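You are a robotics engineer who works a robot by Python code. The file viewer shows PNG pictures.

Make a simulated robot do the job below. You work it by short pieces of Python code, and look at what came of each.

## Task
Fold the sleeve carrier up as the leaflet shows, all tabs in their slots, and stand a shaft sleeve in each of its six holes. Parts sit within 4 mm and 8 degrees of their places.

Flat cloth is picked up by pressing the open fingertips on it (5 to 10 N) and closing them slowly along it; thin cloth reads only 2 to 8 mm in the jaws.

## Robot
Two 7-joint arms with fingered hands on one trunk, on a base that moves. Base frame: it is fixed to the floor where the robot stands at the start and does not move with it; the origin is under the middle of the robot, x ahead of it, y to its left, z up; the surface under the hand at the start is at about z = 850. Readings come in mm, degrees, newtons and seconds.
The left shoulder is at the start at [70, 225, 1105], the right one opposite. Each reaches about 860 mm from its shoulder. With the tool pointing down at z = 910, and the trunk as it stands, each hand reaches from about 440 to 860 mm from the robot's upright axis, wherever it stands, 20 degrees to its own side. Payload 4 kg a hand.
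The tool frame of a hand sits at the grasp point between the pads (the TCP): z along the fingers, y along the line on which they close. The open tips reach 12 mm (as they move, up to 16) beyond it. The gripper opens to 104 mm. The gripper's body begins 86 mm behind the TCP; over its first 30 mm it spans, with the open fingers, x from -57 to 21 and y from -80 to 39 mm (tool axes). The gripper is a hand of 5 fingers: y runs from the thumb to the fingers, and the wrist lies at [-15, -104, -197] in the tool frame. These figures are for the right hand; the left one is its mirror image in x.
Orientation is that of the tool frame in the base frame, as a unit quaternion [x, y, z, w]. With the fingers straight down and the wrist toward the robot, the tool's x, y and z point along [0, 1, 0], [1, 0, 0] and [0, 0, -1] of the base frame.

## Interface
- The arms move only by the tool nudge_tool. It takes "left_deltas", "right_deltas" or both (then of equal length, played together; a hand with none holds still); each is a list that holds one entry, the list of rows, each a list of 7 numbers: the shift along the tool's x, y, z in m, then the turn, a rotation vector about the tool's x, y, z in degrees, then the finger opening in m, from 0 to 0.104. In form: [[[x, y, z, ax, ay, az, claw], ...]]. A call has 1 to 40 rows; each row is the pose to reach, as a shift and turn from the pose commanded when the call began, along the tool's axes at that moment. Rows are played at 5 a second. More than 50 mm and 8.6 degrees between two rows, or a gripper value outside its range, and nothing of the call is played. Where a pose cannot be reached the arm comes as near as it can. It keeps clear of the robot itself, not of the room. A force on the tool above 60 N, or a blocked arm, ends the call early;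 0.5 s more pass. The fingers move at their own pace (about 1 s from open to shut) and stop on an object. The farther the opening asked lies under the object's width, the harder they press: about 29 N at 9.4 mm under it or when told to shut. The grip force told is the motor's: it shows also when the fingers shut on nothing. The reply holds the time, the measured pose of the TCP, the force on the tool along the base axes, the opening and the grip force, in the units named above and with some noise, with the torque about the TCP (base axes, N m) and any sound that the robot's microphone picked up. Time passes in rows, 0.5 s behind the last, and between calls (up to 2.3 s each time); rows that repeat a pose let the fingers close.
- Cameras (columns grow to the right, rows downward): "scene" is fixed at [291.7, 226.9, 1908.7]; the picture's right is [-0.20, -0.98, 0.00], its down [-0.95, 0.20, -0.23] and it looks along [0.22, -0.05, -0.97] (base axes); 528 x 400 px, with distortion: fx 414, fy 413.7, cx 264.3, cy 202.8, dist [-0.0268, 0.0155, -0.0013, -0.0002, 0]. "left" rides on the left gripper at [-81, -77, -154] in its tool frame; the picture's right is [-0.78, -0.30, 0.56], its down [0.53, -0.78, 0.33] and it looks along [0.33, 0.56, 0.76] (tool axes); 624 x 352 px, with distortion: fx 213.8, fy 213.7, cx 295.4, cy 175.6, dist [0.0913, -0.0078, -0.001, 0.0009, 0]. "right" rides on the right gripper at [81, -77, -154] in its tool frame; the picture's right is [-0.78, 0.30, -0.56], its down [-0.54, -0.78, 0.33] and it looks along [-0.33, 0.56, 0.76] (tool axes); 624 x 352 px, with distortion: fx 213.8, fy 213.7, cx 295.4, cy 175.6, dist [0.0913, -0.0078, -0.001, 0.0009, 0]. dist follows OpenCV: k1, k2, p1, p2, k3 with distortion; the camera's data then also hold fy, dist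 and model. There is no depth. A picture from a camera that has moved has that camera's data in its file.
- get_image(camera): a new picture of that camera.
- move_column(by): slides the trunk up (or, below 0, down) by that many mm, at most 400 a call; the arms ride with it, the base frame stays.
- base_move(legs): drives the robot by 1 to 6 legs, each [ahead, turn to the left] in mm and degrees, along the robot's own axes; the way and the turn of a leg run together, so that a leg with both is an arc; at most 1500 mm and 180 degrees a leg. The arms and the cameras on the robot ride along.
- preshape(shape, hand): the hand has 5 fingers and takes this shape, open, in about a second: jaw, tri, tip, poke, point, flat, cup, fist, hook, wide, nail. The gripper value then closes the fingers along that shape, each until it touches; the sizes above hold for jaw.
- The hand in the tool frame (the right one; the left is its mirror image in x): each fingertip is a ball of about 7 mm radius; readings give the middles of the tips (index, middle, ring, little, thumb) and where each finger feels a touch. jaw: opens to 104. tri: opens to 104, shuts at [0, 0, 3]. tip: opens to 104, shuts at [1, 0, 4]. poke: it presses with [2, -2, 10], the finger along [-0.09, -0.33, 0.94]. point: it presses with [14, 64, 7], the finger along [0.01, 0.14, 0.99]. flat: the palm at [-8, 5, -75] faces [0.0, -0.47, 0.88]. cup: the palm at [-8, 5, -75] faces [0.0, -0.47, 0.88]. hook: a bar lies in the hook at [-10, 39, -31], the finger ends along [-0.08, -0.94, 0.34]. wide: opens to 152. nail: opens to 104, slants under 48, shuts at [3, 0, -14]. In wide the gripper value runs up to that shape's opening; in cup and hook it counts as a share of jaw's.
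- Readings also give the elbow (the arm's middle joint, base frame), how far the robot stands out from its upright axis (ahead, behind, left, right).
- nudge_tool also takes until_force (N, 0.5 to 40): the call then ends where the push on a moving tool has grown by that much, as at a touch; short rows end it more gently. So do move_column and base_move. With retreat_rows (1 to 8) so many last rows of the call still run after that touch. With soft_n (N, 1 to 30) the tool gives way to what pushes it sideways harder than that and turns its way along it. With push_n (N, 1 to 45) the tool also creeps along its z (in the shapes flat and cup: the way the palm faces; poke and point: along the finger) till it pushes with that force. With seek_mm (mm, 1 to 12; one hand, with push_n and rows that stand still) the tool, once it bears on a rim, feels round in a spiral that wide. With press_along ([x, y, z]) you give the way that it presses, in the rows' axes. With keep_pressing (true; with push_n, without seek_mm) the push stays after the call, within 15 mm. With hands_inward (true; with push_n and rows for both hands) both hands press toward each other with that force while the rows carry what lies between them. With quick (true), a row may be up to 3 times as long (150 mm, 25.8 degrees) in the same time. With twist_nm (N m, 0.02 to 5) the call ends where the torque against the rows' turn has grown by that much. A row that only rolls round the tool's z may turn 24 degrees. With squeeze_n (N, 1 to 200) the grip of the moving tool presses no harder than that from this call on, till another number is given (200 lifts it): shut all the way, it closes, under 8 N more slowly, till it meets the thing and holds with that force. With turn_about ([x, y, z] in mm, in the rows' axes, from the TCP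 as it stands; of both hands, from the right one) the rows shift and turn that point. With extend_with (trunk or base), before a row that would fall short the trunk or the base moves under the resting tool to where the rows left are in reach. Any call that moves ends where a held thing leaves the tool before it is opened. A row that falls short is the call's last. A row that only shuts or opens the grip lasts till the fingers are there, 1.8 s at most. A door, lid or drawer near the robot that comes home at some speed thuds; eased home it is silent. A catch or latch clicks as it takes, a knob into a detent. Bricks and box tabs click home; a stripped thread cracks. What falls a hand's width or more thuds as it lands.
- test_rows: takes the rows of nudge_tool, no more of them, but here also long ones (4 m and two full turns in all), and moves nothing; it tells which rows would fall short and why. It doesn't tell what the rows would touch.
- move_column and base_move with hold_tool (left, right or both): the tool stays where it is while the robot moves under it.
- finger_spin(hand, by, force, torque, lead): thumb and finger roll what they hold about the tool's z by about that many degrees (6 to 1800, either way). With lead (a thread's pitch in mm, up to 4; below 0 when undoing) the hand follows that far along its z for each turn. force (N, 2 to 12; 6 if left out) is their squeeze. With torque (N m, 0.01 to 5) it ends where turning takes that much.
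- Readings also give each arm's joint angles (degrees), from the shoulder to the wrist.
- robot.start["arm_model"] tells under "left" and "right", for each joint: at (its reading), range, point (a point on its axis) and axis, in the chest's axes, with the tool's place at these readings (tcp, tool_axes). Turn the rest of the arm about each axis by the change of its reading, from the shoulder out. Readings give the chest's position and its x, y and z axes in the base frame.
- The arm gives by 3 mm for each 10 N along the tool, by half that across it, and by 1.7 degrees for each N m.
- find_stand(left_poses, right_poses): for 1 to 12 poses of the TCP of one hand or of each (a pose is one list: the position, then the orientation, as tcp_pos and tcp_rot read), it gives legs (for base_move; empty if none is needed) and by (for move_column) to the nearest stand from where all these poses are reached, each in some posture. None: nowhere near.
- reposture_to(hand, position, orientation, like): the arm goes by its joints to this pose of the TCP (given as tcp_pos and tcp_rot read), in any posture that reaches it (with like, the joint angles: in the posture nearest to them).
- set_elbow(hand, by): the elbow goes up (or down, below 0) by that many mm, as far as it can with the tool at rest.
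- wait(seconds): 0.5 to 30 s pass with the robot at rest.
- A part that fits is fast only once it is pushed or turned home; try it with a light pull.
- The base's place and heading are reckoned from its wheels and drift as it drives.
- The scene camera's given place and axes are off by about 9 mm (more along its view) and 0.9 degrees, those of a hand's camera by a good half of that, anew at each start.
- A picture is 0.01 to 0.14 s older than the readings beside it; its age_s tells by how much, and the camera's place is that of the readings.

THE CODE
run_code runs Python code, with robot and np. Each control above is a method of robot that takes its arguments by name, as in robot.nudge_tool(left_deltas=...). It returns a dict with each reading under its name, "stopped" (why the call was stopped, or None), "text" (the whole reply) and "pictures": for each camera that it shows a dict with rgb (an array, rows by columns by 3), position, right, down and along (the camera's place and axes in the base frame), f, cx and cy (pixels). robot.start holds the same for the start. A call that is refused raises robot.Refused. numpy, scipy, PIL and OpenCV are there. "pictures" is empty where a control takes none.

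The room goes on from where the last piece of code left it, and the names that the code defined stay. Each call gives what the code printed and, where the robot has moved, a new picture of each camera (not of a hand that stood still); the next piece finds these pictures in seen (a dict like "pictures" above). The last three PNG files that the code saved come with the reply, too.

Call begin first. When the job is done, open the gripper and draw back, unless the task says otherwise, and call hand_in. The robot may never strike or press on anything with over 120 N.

Request:
begin()

```text
The code runs in /workdir/runs/start0.
time: 0.0
left_tcp_pos: [396.4, 464.9, 1133.2]
left_tcp_rot: [0.706, 0.708, 0.0, 0.0]
left_contact_force: [0.1, 0.5, -0.6]
left_ft_torque: [0.02, -0.03, 0.0]
left_gripper_width: 103.4
left_grip_force: 0.0
left_shape: jaw
left_fingertips: [[-5.9, 58.1, 2.5], [11.8, 59.3, 4.0], [28.2, 60.6, -0.1], [43.1, 56.6, -19.4], [0.8, -58.1, 2.1]]
left_joint angles: [19.0, 87.7, 27.9, 108.8, 91.2, -100.1, 18.1]
left_elbow: [85.0, 556.5, 1105.8]
right_tcp_pos: [546.0, -16.4, 1160.8]
right_tcp_rot: [0.707, 0.707, 0.0, 0.0]
right_contact_force: [-0.1, 0.0, 0.1]
right_ft_torque: [0.02, -0.01, -0.01]
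right_gripper_width: 103.7
right_grip_force: 0.0
right_shape: jaw
right_fingertips: [[6.0, 57.3, 2.7], [-10.6, 60.1, 4.5], [-27.3, 58.8, 0.5], [-43.4, 57.1, -18.4], [-0.7, -58.9, 2.1]]
right_joint angles: [110.2, 16.8, -70.7, 87.8, -107.0, 103.1, -113.7]
right_elbow: [368.9, -300.1, 1220.2]
trunk travel left (down, up): [-600.0, 340.0]
robot x, y, heading: [2.9, 0.1, -0.2]
stands out: [622.0, 270.0, 617.0, 375.0]
chest position: [0.6, 1.7, 1104.4]
chest axes: [[1.0, 0.0, -0.0002], [0.0, 1.0, -0.0002], [0.0002, 0.0002, 1.0]]
at 0 s; pictures: scene, right, left
```

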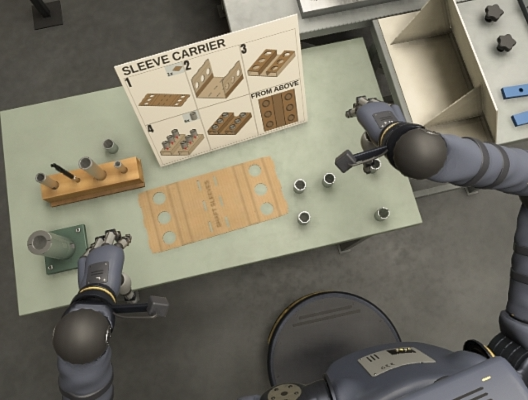

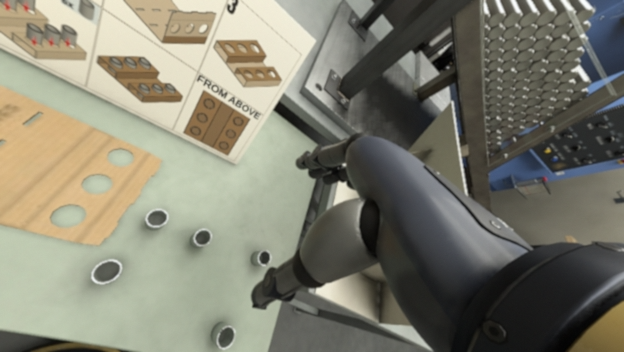

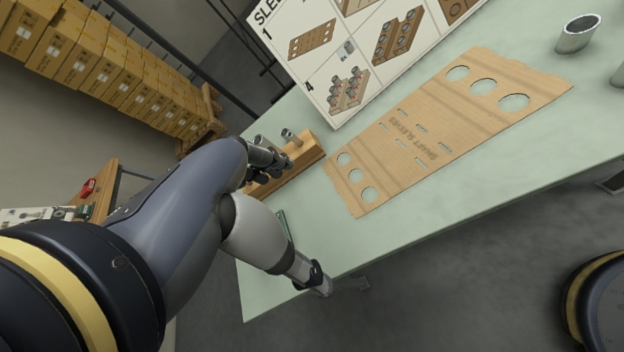

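```python
from PIL import Image
import numpy as np, cv2
print(robot.start.keys())
P=robot.start['pictures']
for k,v in P.items():
    print(k,{a:(b if a!='rgb' else b.shape) for a,b in v.items()})
def up(img,box,s,name):
    im=Image.fromarray(img).crop(box); im=im.resize((int(im.width*s),int(im.height*s)),Image.BICUBIC); im.save(name)
up(P['scene']['rgb'],(100,5,320,175),5,'a.png')
up(P['scene']['rgb'],(110,130,420,280),4,'b.png')
up(P['right']['rgb'],(0,0,330,352),3,'c.png')
print(robot.start['arm_model'])
```

```text
dict_keys(['stopped', 'text', 'time', 'left_tcp_pos', 'left_tcp_rot', 'left_contact_force', 'left_ft_torque', 'left_gripper_width', 'left_grip_force', 'left_shape', 'left_fingertips', 'left_joint angles', 'left_elbow', 'right_tcp_pos', 'right_tcp_rot', 'right_contact_force', 'right_ft_torque', 'right_gripper_width', 'right_grip_force', 'right_shape', 'right_fingertips', 'right_joint angles', 'right_elbow', 'trunk travel left (down, up)', 'robot x, y, heading', 'stands out', 'chest position', 'chest axes', 'pictures', 'arm_model'])
scene {'position': array([ 291.7,  226.9, 1908.7]), 'right': array([-0.2044, -0.9789,  0.    ]), 'down': array([-0.9532,  0.199 , -0.2275]), 'along': array([ 0.2227, -0.0465, -0.9738]), 'f': 414.0, 'cx': 264.3, 'cy': 202.8, 'fy': 413.7, 'dist': array([-0.0268,  0.0155, -0.0013, -0.0002,  0.    ]), 'model': 'radial', 'age_s': 0.087, 'rgb': (400, 528, 3)}
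right {'position': array([ 470.3,   63.2, 1316.7]), 'right': array([ 0.2958, -0.776 ,  0.557 ]), 'down': array([-0.776 , -0.5353, -0.3337]), 'along': array([ 0.5571, -0.3335, -0.7606]), 'f': 213.8, 'cx': 295.4, 'cy': 175.6, 'fy': 213.7, 'dist': array([ 0.0913, -0.0078, -0.001 ,  0.0009,  0.    ]), 'model': 'radial', 'age_s': 0.025, 'rgb': (352, 624, 3)}
left {'position': array([ 319.4,  383.6, 1285.7]), 'right': array([-0.2962, -0.7758, -0.5571]), 'down': array([-0.7769,  0.5349, -0.3321]), 'along': array([ 0.5557,  0.3344, -0.7611]), 'f': 213.8, 'cx': 295.4, 'cy': 175.6, 'fy': 213.7, 'dist': array([ 0.0913, -0.0078, -0.001 ,  0.0009,  0.    ]), 'model': 'radial', 'age_s': 0.046, 'rgb': (352, 624, 3)}
{'left': {'at': [19.02, 87.69, 27.91, 108.85, 91.18, -100.09, 18.05], 'range': [[-66.0, 170.0], [-23.0, 147.0], [-147.0, 147.0], [2.0, 144.0], [-164.0, 164.0], [-115.0, 115.0], [-172.0, 172.0]], 'point': [[69.8, 154.8, 0.1], [69.8, 224.8, 0.1], [71.1, 323.7, -3.6], [87.8, 554.9, 2.2], [156.2, 543.7, 76.0], [291.5, 479.3, 224.3], [324.6, 479.3, 180.3]], 'axis': [[0.0, -1.0, -0.0002], [0.9453, -0.0001, 0.3261], [-0.0131, -0.9992, 0.0379], [0.7304, -0.0354, -0.6821], [-0.6421, 0.3051, -0.7033], [-0.248, -0.9507, -0.186], [-0.6017, 0.0007, 0.7987]], 'slides': [False, False, False, False, False, False, False], 'tcp': [395.9, 464.2, 27.0], 'tool_axes': [[0.0005, 1.0, -0.0005], [1.0, -0.0005, -0.0001], [-0.0001, -0.0005, -1.0]]}, 'right': {'at': [110.25, 16.8, -70.68, 87.78, -107.01, 103.14, -113.73], 'range': [[-66.0, 170.0], [-23.0, 147.0], [-147.0, 147.0], [2.0, 144.0], [-164.0, 164.0], [-115.0, 115.0], [-172.0, 172.0]], 'point': [[69.8, -155.2, 0.0], [69.8, -225.2, 0.0], [158.7, -253.8, 32.8], [369.0, -302.5, 117.5], [404.3, -220.6, 165.2], [441.4, -32.7, 253.2], [474.5, -32.7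, 209.3]], 'axis': [[0.0, -1.0, -0.0002], [0.3462, 0.0002, -0.9381], [0.8981, -0.2891, 0.3314], [-0.4165, -0.3169, 0.8521], [0.176, 0.8915, 0.4175], [-0.7311, 0.4024, -0.551], [0.6019, 0.0002, -0.7986]], 'slides': [False, False, False, False, False, False, False], 'tcp': [545.9, -17.6, 56.0], 'tool_axes': [[-0.0002, 1.0, 0.0001], [1.0, 0.0002, 0.0001], [0.0001, 0.0001, -1.0]]}}
at 0 s; pictures: a.png, b.png, c.png
```

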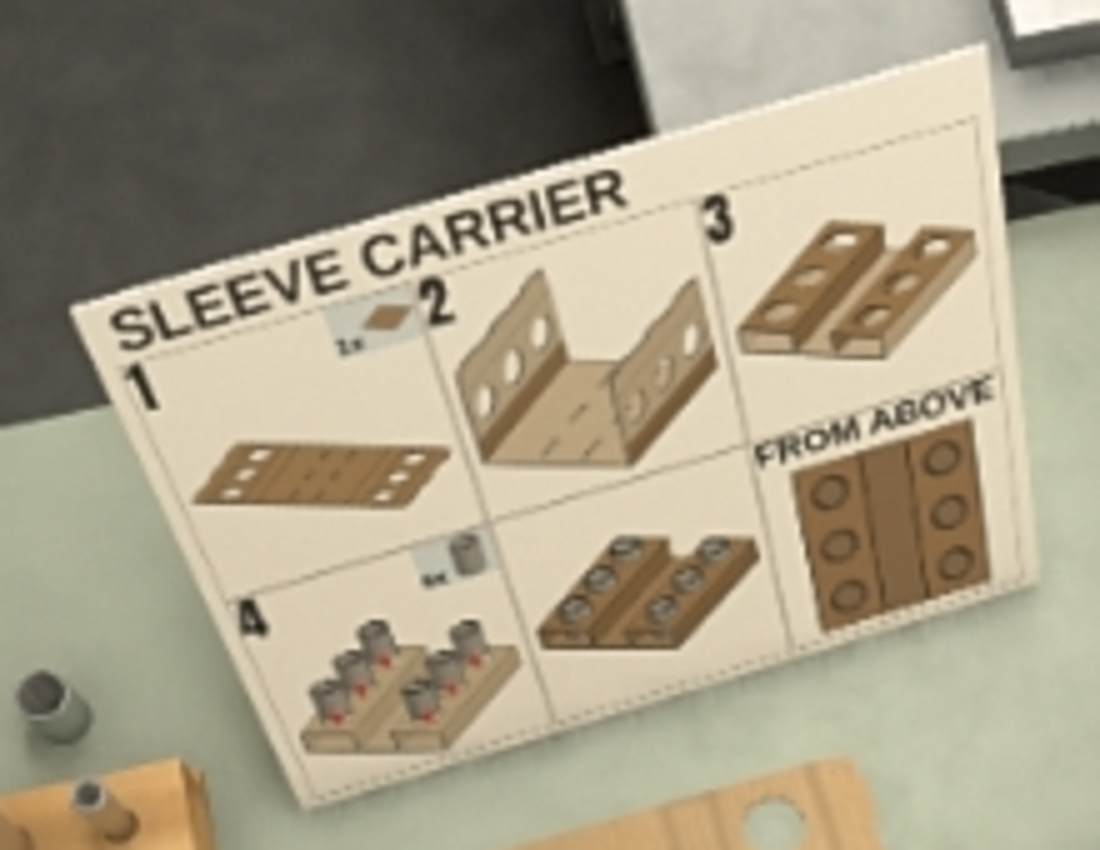

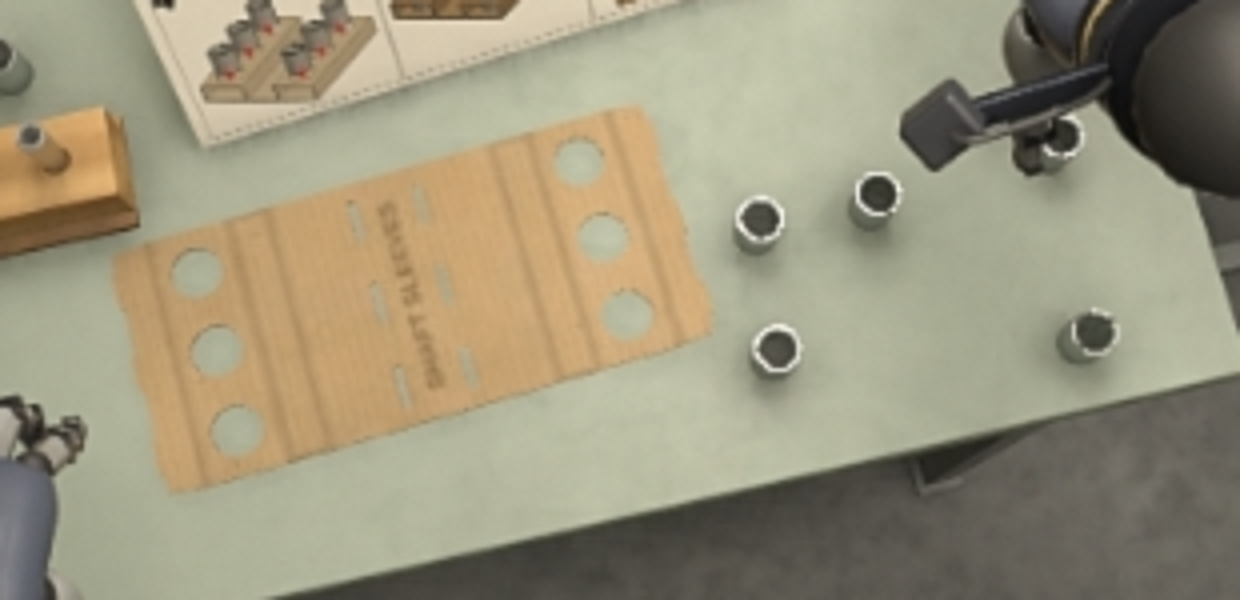

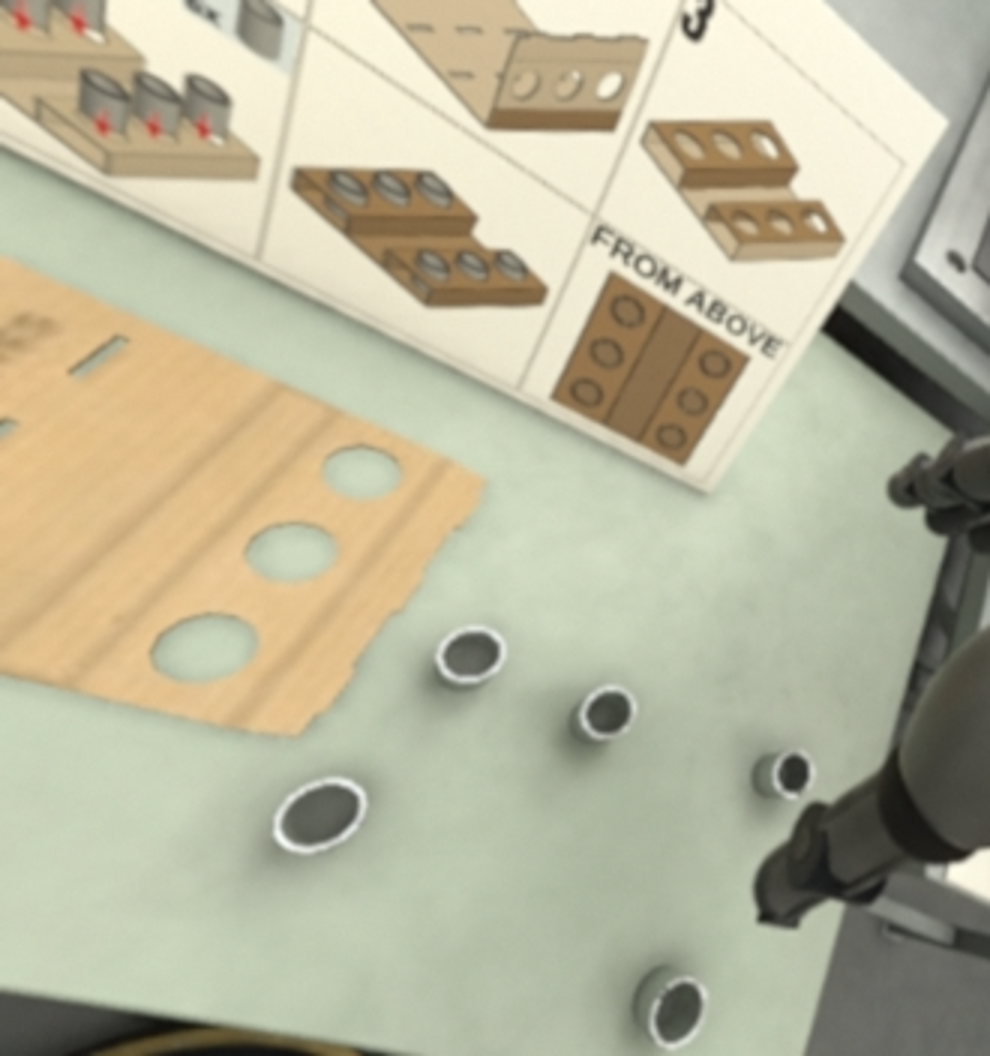

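```python
from scipy.spatial.transform import Rotation as Rot
def camR(c): return np.array([c['right'],c['down'],c['along']])
def K(c): return np.array([[c['f'],0,c['cx']],[0,c.get('fy',c['f']),c['cy']],[0,0,1.]])
def proj(c,X):
    X=np.asarray(X,float); sh=X.shape[:-1]
    q=(X.reshape(-1,3)-c['position'])@camR(c).T
    z=np.where(q[:,2]>1,q[:,2],np.nan)
    x=q[:,0]/z;y=q[:,1]/z
    k1,k2,p1,p2,k3=c['dist']; r2=x*x+y*y
    r2=np.where(r2>4.5,np.nan,r2)
    d=1+k1*r2+k2*r2*r2+k3*r2**3
    xd=x*d+2*p1*x*y+p2*(r2+2*x*x); yd=y*d+p1*(r2+2*y*y)+2*p2*x*y
    return np.stack([c['f']*xd+c['cx'],c['fy']*yd+c['cy']],-1).reshape(sh+(2,))
def ray(c,uv):
    p=cv2.undistortPointsIter(np.array([[uv]],float),K(c),np.array(c['dist']),None,None,(3,100,1e-9))[0,0]
    d=camR(c).T@np.array([p[0],p[1],1]); return d/np.linalg.norm(d)
def hit(c,uv,z):
    d=ray(c,uv); return c['position']+d*(z-c['position'][2])/d[2]
def topview(c,z,x0,x1,y0,y1,s=2,name=None,grid=50):
    # picture: up = +x, left = +y
    H=int((x1-x0)*s);W=int((y1-y0)*s)
    xs=x1-(np.arange(H)+.5)/s; ys=y1-(np.arange(W)+.5)/s
    X,Y=np.meshgrid(xs,ys,indexing='ij')
    uv=proj(c,np.stack([X,Y,np.full_like(X,z)],-1)); uv=np.nan_to_num(uv,nan=-100).astype(np.float32)
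    im=cv2.remap(c['rgb'],uv[...,0],uv[...,1],cv2.INTER_CUBIC)
    if grid:
        for x in range(int(np.ceil(x0/grid)*grid),int(x1)+1,grid):
            r=int((x1-x)*s); cv2.line(im,(0,r),(12,r),(255,0,0),1); cv2.putText(im,str(x),(14,r+4),0,0.4,(255,0,0),1)
            for y in range(int(np.ceil(y0/grid)*grid),int(y1)+1,grid):
                cc=int((y1-y)*s); cv2.drawMarker(im,(cc,r),(255,0,0),cv2.MARKER_CROSS,6,1)
        for y in range(int(np.ceil(y0/grid)*grid),int(y1)+1,grid):
            cc=int((y1-y)*s); cv2.putText(im,str(y),(cc-12,12),0,0.4,(255,0,0),1)
    if name: Image.fromarray(im).save(name)
    return im
topview(P['scene'],850,300,900,-300,800,1.3,'a.png')
topview(P['right'],850,380,720,-200,450,2,'b.png')
topview(P['left'],850,380,720,0,650,2,'c.png')
```

```text
at 0 s; pictures: a.png, b.png, c.png
```

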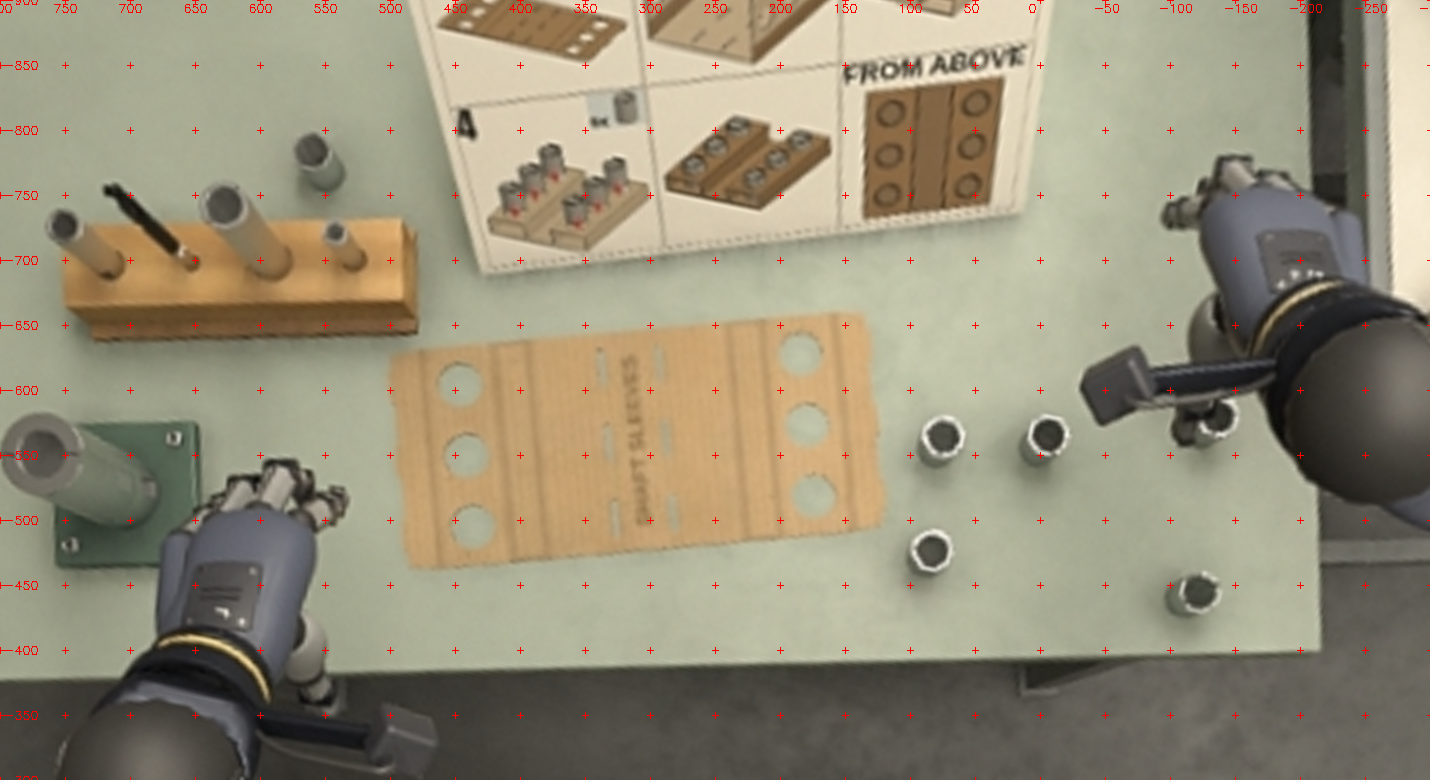

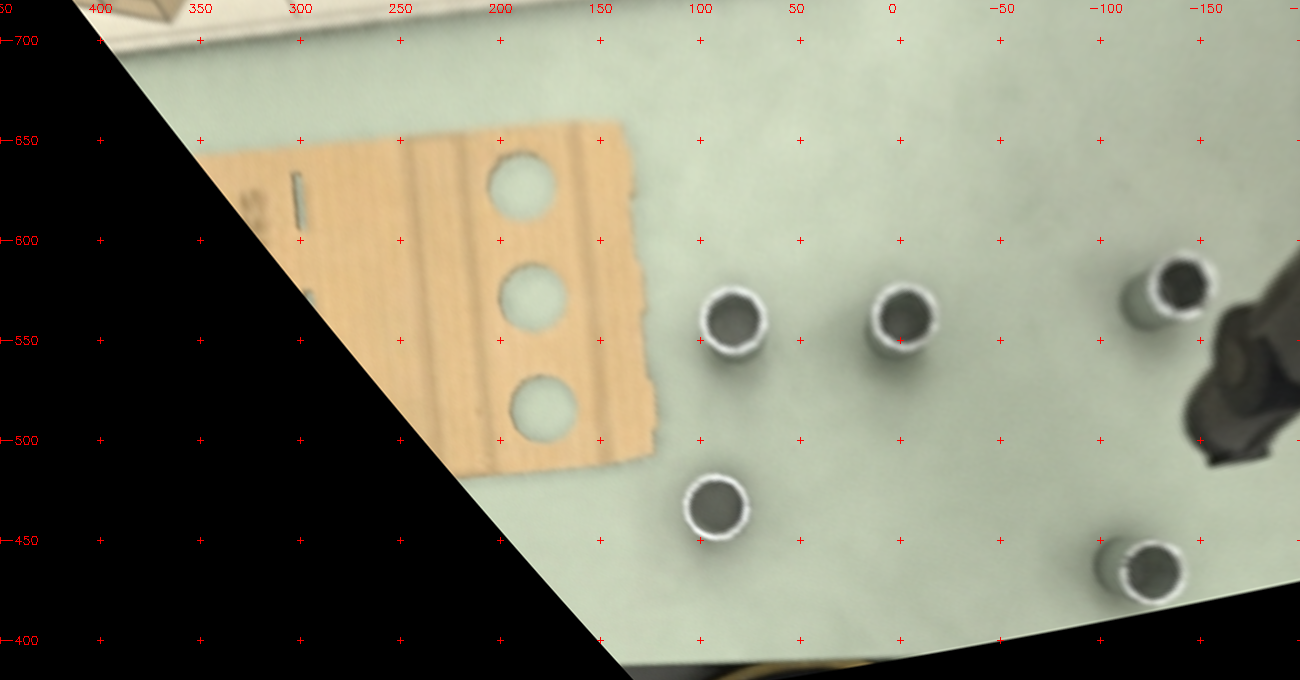

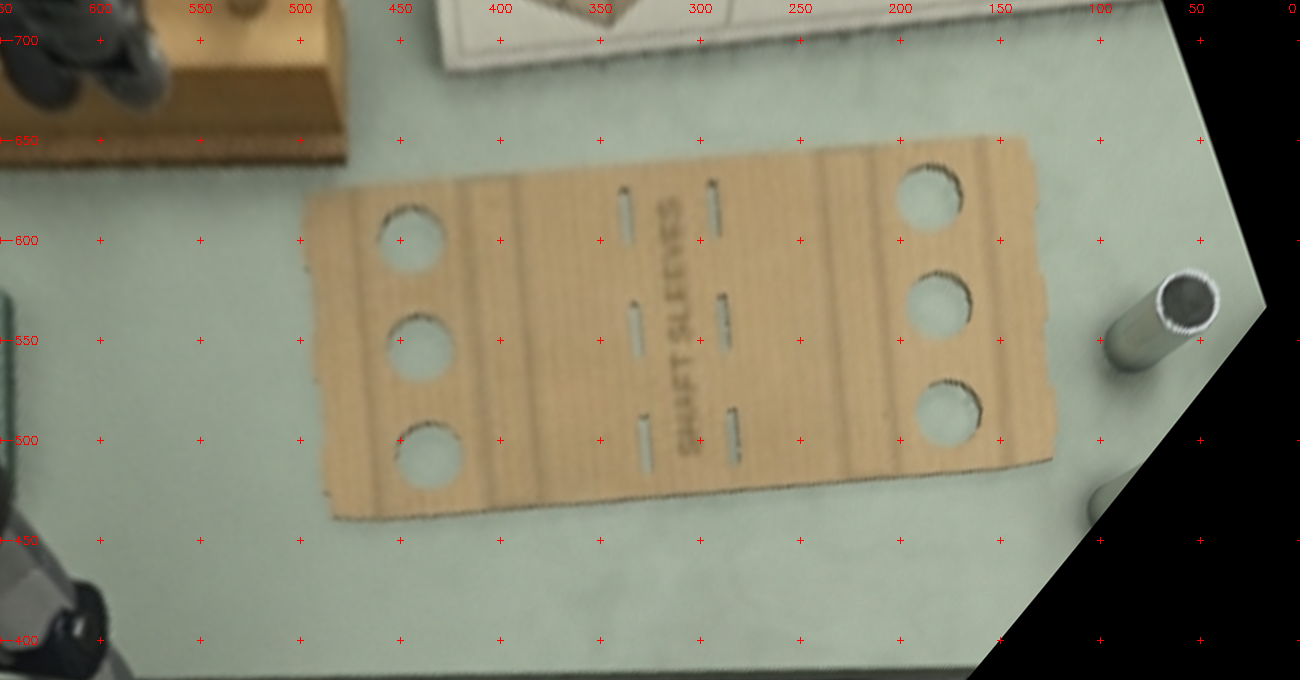

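```python
from scipy.spatial.transform import Slerp
S={'last':robot.start}
CMD={}
CLAW={'left':0.104,'right':0.104}
def pose(h,r=None):
    r=r or S['last']; return np.array(r[h+'_tcp_pos'],float),Rot.from_quat(r[h+'_tcp_rot'])
def sync(h=None):
    for k in ([h] if h else ['left','right']): CMD[k]=pose(k)
sync()
def brief(r,hs=('left','right')):
    for h in hs:
        p,R=pose(h,r)
        print(h,'p',p.round(1),'F',r[h+'_contact_force'],'w',r[h+'_gripper_width'],'g',r[h+'_grip_force'],'dp',(p-CMD[h][0]).round(1),'dR',np.degrees((R*CMD[h][1].inv()).as_rotvec()).round(1))
    ex=[l for l in r['text'].split('\n') if not any(l.startswith(s) for s in ('left_tcp','right_tcp','left_contact','right_contact','left_ft','right_ft','left_grip','right_grip','left_shape','right_shape','left_fingertips','right_fingertips','left_joint','right_joint','left_elbow','right_elbow','trunk','robot x','stands out','chest','time'))]
    if r['stopped'] or ex: print('  >>',r['stopped'],ex)
def interp(p0,R0,p1,R1,step=20,astep=6,n=None):
    ang=np.degrees((R1*R0.inv()).magnitude())
    n=n or max(1,int(np.ceil(max(np.linalg.norm(p1-p0)/step,ang/astep))))
    sl=Slerp([0,1],Rot.concatenate([R0,R1]))
    return [(p0+(p1-p0)*(i+1)/n,sl((i+1)/n)) for i in range(n)]
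def torows(h,path):
    p0,R0=CMD[h]; rows=[]
    for w in path:
        c=w[2] if len(w)>2 else CLAW[h]
        rows.append([float(v) for v in list(R0.inv().apply(np.array(w[0])-p0)/1000)+list(np.degrees((R0.inv()*w[1]).as_rotvec()))+[c]])
    return rows
def play(paths,quiet=False,**kw):
    n=max(len(p) for p in paths.values())
    paths={h:list(p)+[p[-1]]*(n-len(p)) for h,p in paths.items()}
    for i in range(0,n,40):
        a={h+'_deltas':[torows(h,p[i:i+40])] for h,p in paths.items()}
        r=robot.nudge_tool(**a,**kw); S['last']=r
        for h,p in paths.items():
            w=p[i:i+40][-1]
            if len(w)>2: CLAW[h]=w[2]
            if r['stopped'] or kw.get('push_n') or kw.get('soft_n'): sync(h)
            else: CMD[h]=(np.array(w[0],float),w[1])
        if r['stopped']: break
    if not quiet: brief(r,tuple(paths))
    return r
def mkpath(h,p=None,R=None,claw=None,step=20,astep=6,n=None):
    p0,R0=CMD[h]
    p=p0 if p is None else np.array(p,float); R=R0 if R is None else R
    c=CLAW[h] if claw is None else claw
    return [(a,b,c) for a,b in interp(p0,R0,p,R,step,astep,n)]
def go(h,p=None,R=None,claw=None,step=20,astep=6,n=None,quiet=False,**kw):
    return play({h:mkpath(h,p,R,claw,step,astep,n)},quiet=quiet,**kw)
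def test(h,path):
    r=robot.test_rows(**{h+'_deltas':[torows(h,path)]}); print(r['text'])
DOWN=Rot.from_matrix(np.array([[0,1,0],[1,0,0],[0,0,-1.]]).T)
def Rz(a): return Rot.from_euler('z',a,degrees=True)
def Ry(a): return Rot.from_euler('y',a,degrees=True)
def Rx(a): return Rot.from_euler('x',a,degrees=True)
def pic(c):
    r=robot.get_image(camera=c); return r['pictures'][c]
topview(P['scene'],0,-500,900,-800,1400,0.6,'a.png',grid=100)
up(P['scene']['rgb'],(0,120,180,330),5,'b.png')
r=robot.get_image(camera='scene'); print(r.keys(), r['text'])
```

```text
dict_keys(['stopped', 'text', 'taken', 'pictures']) taken
at 0 s; pictures: a.png, b.png
```

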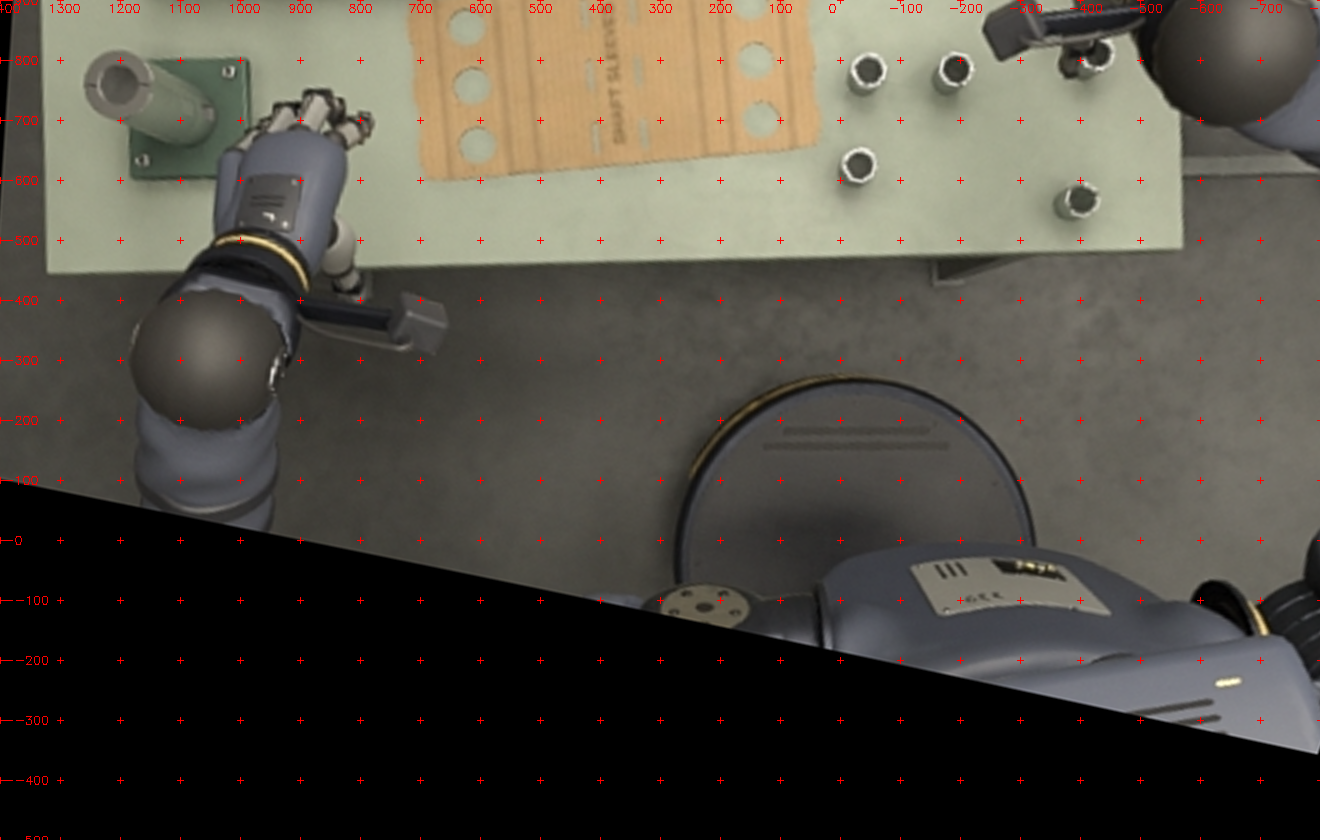

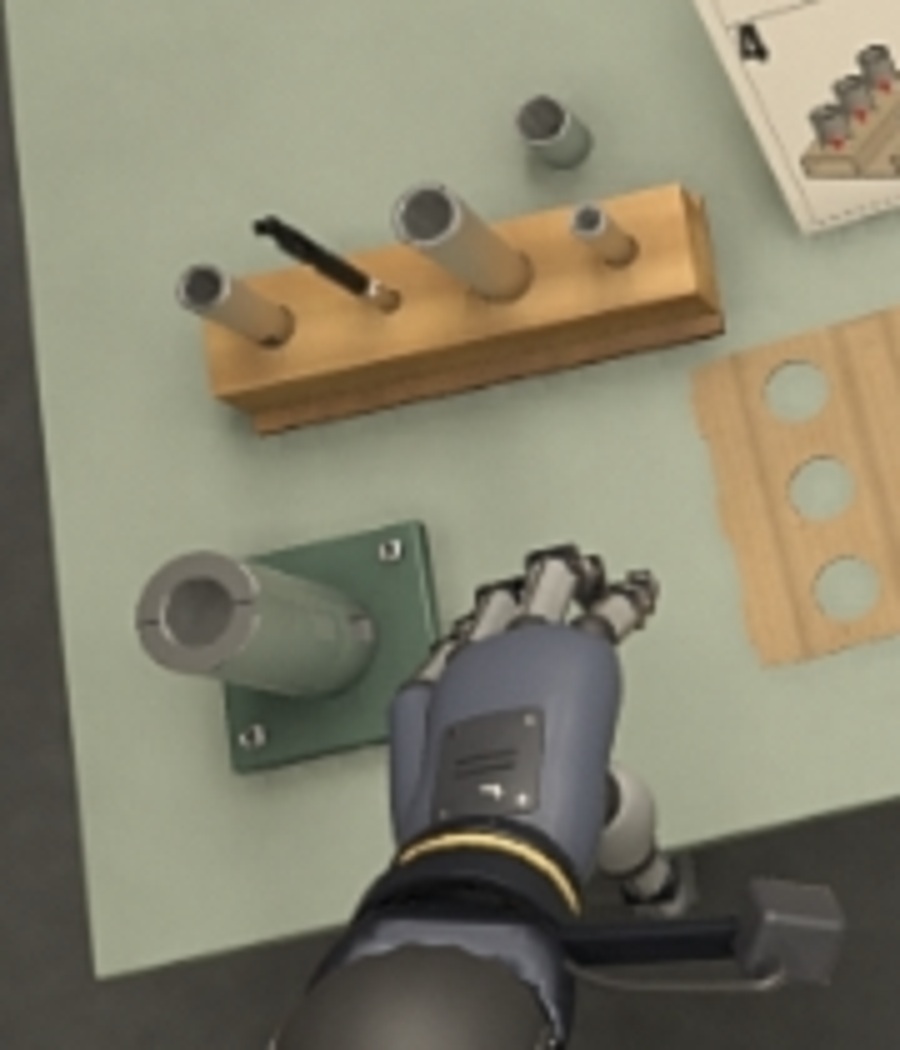

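```python
path=mkpath('left',[330,440,1180],Rz(70)*DOWN)
test('left',path)
r=play({'left':path})
print(r['left_joint angles'],r['left_elbow'],r['stands out'])
```

```text
every row is in reach
left fingertips at the last pose, as now bent (base frame): [[355.0, 492.0, 1176.0], [340.0, 499.0, 1175.0], [324.0, 506.0, 1179.0], [309.0, 508.0, 1198.0], [309.0, 384.0, 1177.0]]
left p [ 329.8  439.3 1178.3] F [0.3, -0.4, 0.4] w 103.4 g 0.1 dp [-0.2 -0.7 -1.7] dR [ 0.1 -0.1 -0.3]
  >> None ["left joints allow a turn about the tool's z of: [130.0, -60.0]"]
[22.5, 127.7, 11.4, 118.5, 101.4, -104.0, 90.8] [10.9, 488.9, 1300.0] [623.0, 270.0, 565.0, 374.0]
at 3 s; pictures: scene, left
```

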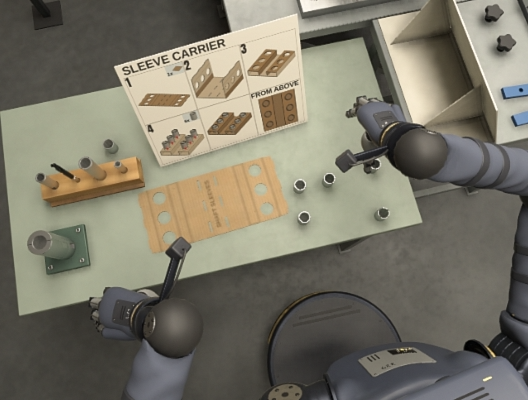

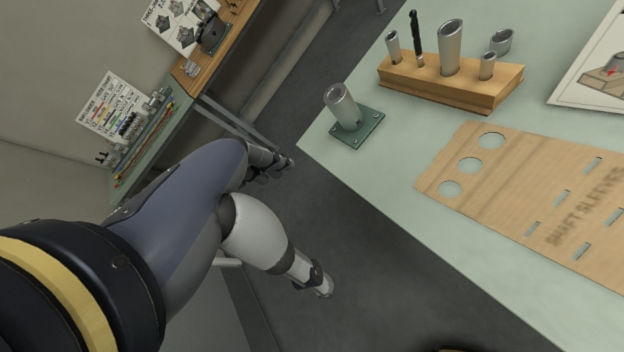

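```python
c=seen['left']
for uv in [(283,350),(250,290),(225,268),(213,262),(240,262)]:
    print(uv,hit(c,uv,0).round(0),hit(c,uv,850).round(0))
topview(c,0,-900,1200,-300,2400,0.45,'a.png',grid=200)
r=go('left',[300,440,1180],Rz(115)*DOWN)
```

```text
(283, 350) [-633.  670.    0.] [ 12. 458. 850.]
(250, 290) [-677. 1097.    0.] [ -3. 613. 850.]
(225, 268) [-810. 1413.    0.] [-51. 727. 850.]
(213, 262) [-903. 1562.    0.] [-85. 781. 850.]
(240, 262) [-655. 1331.    0.] [  5. 698. 850.]
left p [ 299.5  441.  1178.8] F [0.8, 0.4, -0.1] w 103.4 g 0.0 dp [-0.5  1.  -1.2] dR [ 0.1 -0.1  0.1]
  >> None ["left joints allow a turn about the tool's z of: [170.0, -10.0]"]
at 5 s; pictures: scene, left, a.png
```

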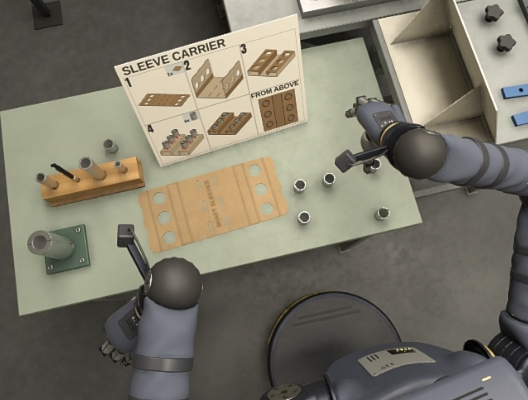

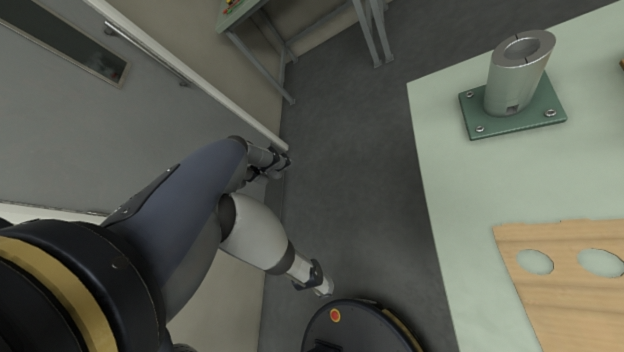

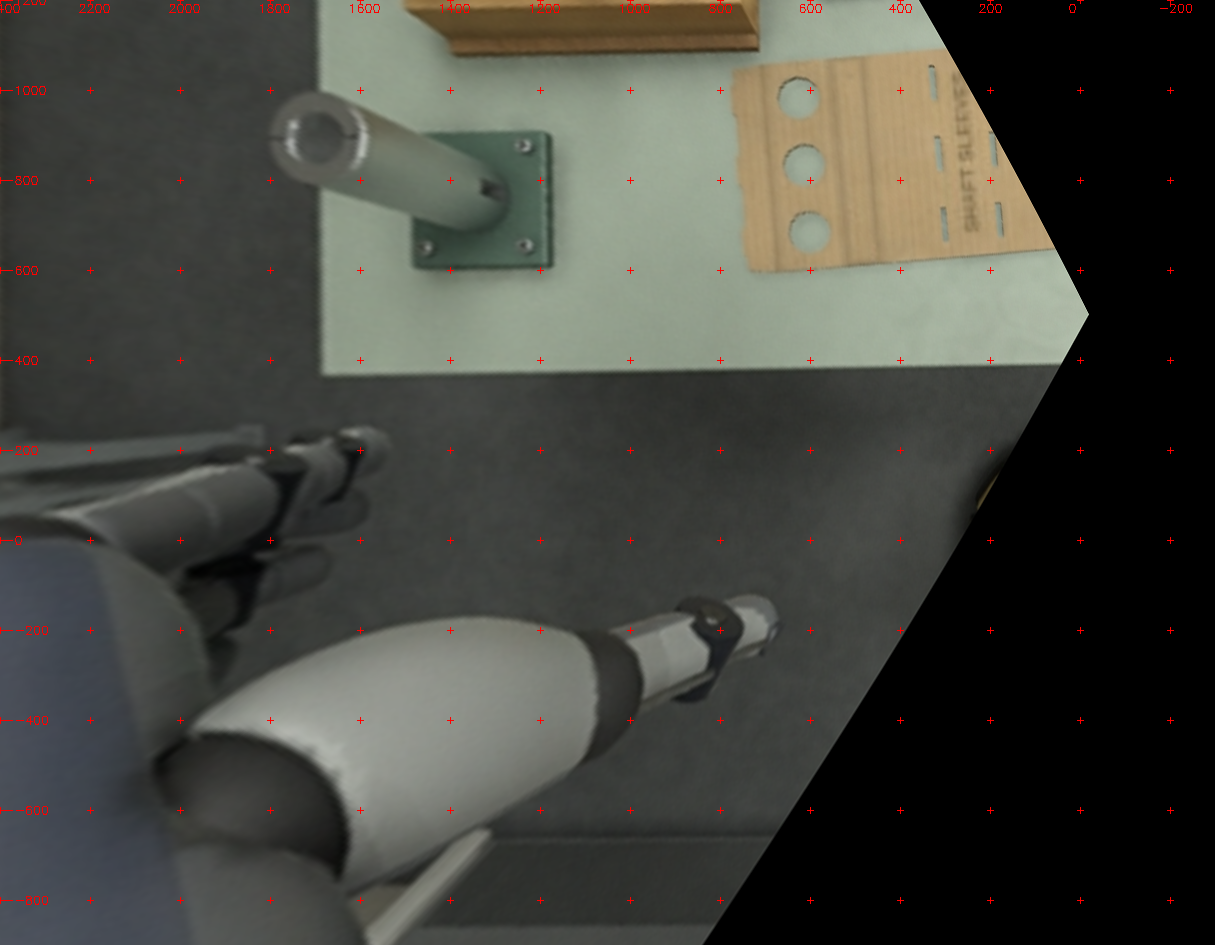

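```python
r=go('left',[430,330,1180],Rz(10)*DOWN)
r=go('left',[470,200,1180],Rz(-10)*DOWN)
print(r['left_joint angles'],r['left_elbow'],r['stands out'])
r=go('right',[470,-190,1180],Rz(10)*DOWN)
print(r['right_joint angles'],r['right_elbow'],r['stands out'])
```

```text
left p [ 429.5  329.9 1178.5] F [0.0, 0.3, -0.4] w 103.4 g 0.1 dp [-0.5 -0.1 -1.5] dR [ 0.1  0.3 -0. ]
  >> None ["left joints allow a turn about the tool's z of: [140.0, -90.0]"]
left p [ 470.2  199.  1177.7] F [-0.1, 0.0, 0.0] w 103.4 g 0.1 dp [ 0.2 -1.  -2.3] dR [ 0.1  0.2 -0.4]
  >> None ["left joints allow a turn about the tool's z of: [130.0, -60.0]"]
[-13.5, 136.8, 44.2, 109.1, 117.8, -63.1, 39.4] [139.9, 439.7, 1347.0] [623.0, 270.0, 521.0, 375.0]
right p [ 470.8 -191.4 1179.1] F [0.2, 0.2, 0.0] w 103.7 g 0.1 dp [ 0.8 -1.4 -0.9] dR [ 0.2 -0.3 -0. ]
  >> None ["right joints allow a turn about the tool's z of: [120.0, -40.0]"]
[110.8, 48.8, -62.6, 109.2, -91.7, 102.6, -130.0] [280.1, -461.6, 1192.1] [548.0, 270.0, 522.0, 538.0]
at 13 s; pictures: scene, right, left
```

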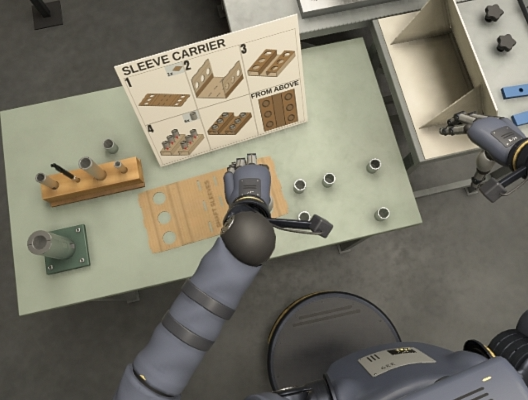

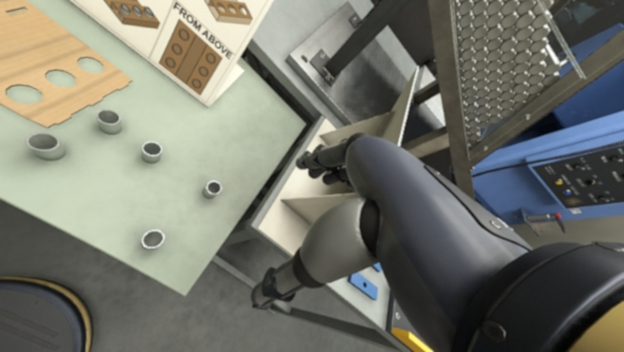

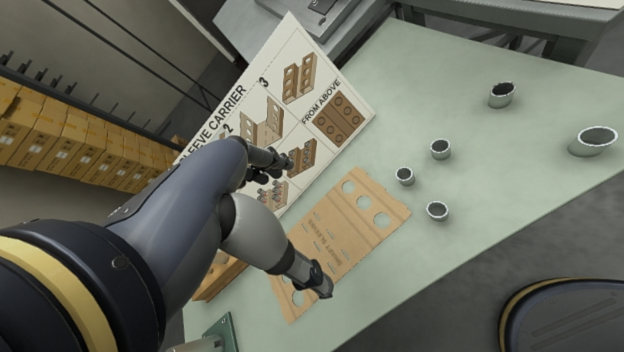

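```python
r=robot.base_move(legs=[[0,88],[290,0],[0,-86]]); S['last']=r; sync()
print(r['text'])
```

```text
time: 22.9
left_tcp_pos: [475.1, 496.7, 1178.3]
left_tcp_rot: [0.763, 0.646, -0.002, -0.001]
left_contact_force: [0.0, -0.2, 0.2]
left_ft_torque: [0.02, -0.05, 0.03]
left_gripper_width: 103.4
left_grip_force: 0.1
left_shape: jaw
left_fingertips: [[-5.9, 58.1, 2.5], [11.8, 59.3, 4.0], [28.2, 60.6, -0.1], [43.1, 56.6, -19.4], [0.8, -58.1, 2.1]]
left_joint angles: [-13.4, 136.7, 44.2, 109.1, 117.8, -63.1, 39.5]
left_elbow: [143.2, 733.9, 1346.7]
right_tcp_pos: [481.8, 106.7, 1179.6]
right_tcp_rot: [0.638, 0.77, 0.001, 0.0]
right_contact_force: [0.5, 0.4, 0.2]
right_ft_torque: [0.0, 0.0, -0.02]
right_gripper_width: 103.7
right_grip_force: 0.1
right_shape: jaw
right_fingertips: [[6.0, 57.3, 2.7], [-10.6, 60.1, 4.5], [-27.3, 58.8, 0.5], [-43.4, 57.1, -18.4], [-0.7, -58.9, 2.1]]
right_joint angles: [110.8, 48.7, -62.6, 109.0, -91.8, 102.7, -130.1]
right_elbow: [299.8, -164.2, 1196.9]
trunk travel left (down, up): [-600.0, 340.0]
robot x, y, heading: [6.4, 290.9, 0.8]
stands out: [549.0, 270.0, 522.0, 538.0]
chest position: [8.4, 291.3, 1105.2]
chest axes: [[0.9999, 0.0134, -0.0001], [-0.0134, 0.9999, 0.0], [0.0001, 0.0, 1.0]]
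at 23 s; pictures: scene, right, left
```

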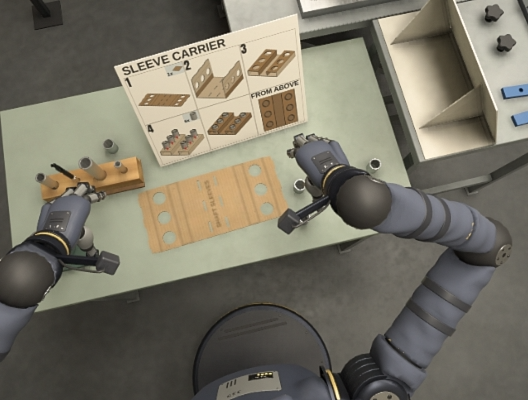

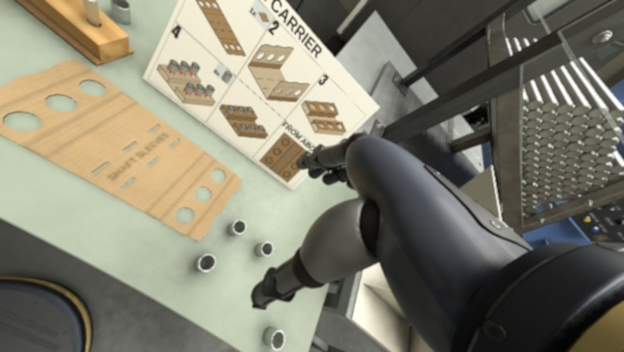

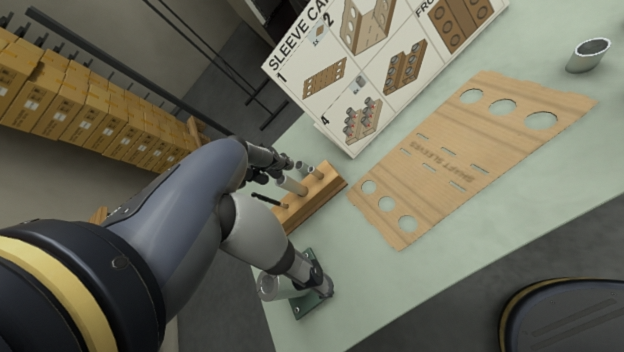

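```python
r=go('right',[540,170,990],Rz(0)*DOWN)
print(r['right_joint angles'],r['right_elbow'])
c=pic('right'); cR1=c
topview(c,850,440,700,60,540,2.8,'a.png')
up(c['rgb'],(0,0,330,352),3,'b.png')
```

```text
right p [540.7 169.6 989. ] F [-0.2, -0.2, -0.9] w 103.6 g 0.0 dp [ 0.7 -0.4 -1. ] dR [-0.2 -0.2  0.3]
  >> None ["right joints allow a turn about the tool's z of: [310.0, -50.0]"]
[92.2, 41.6, -77.2, 115.9, -118.0, 91.4, -108.7] [343.6, -135.1, 1117.7]
at 26 s; pictures: scene, right, a.png, b.png
```

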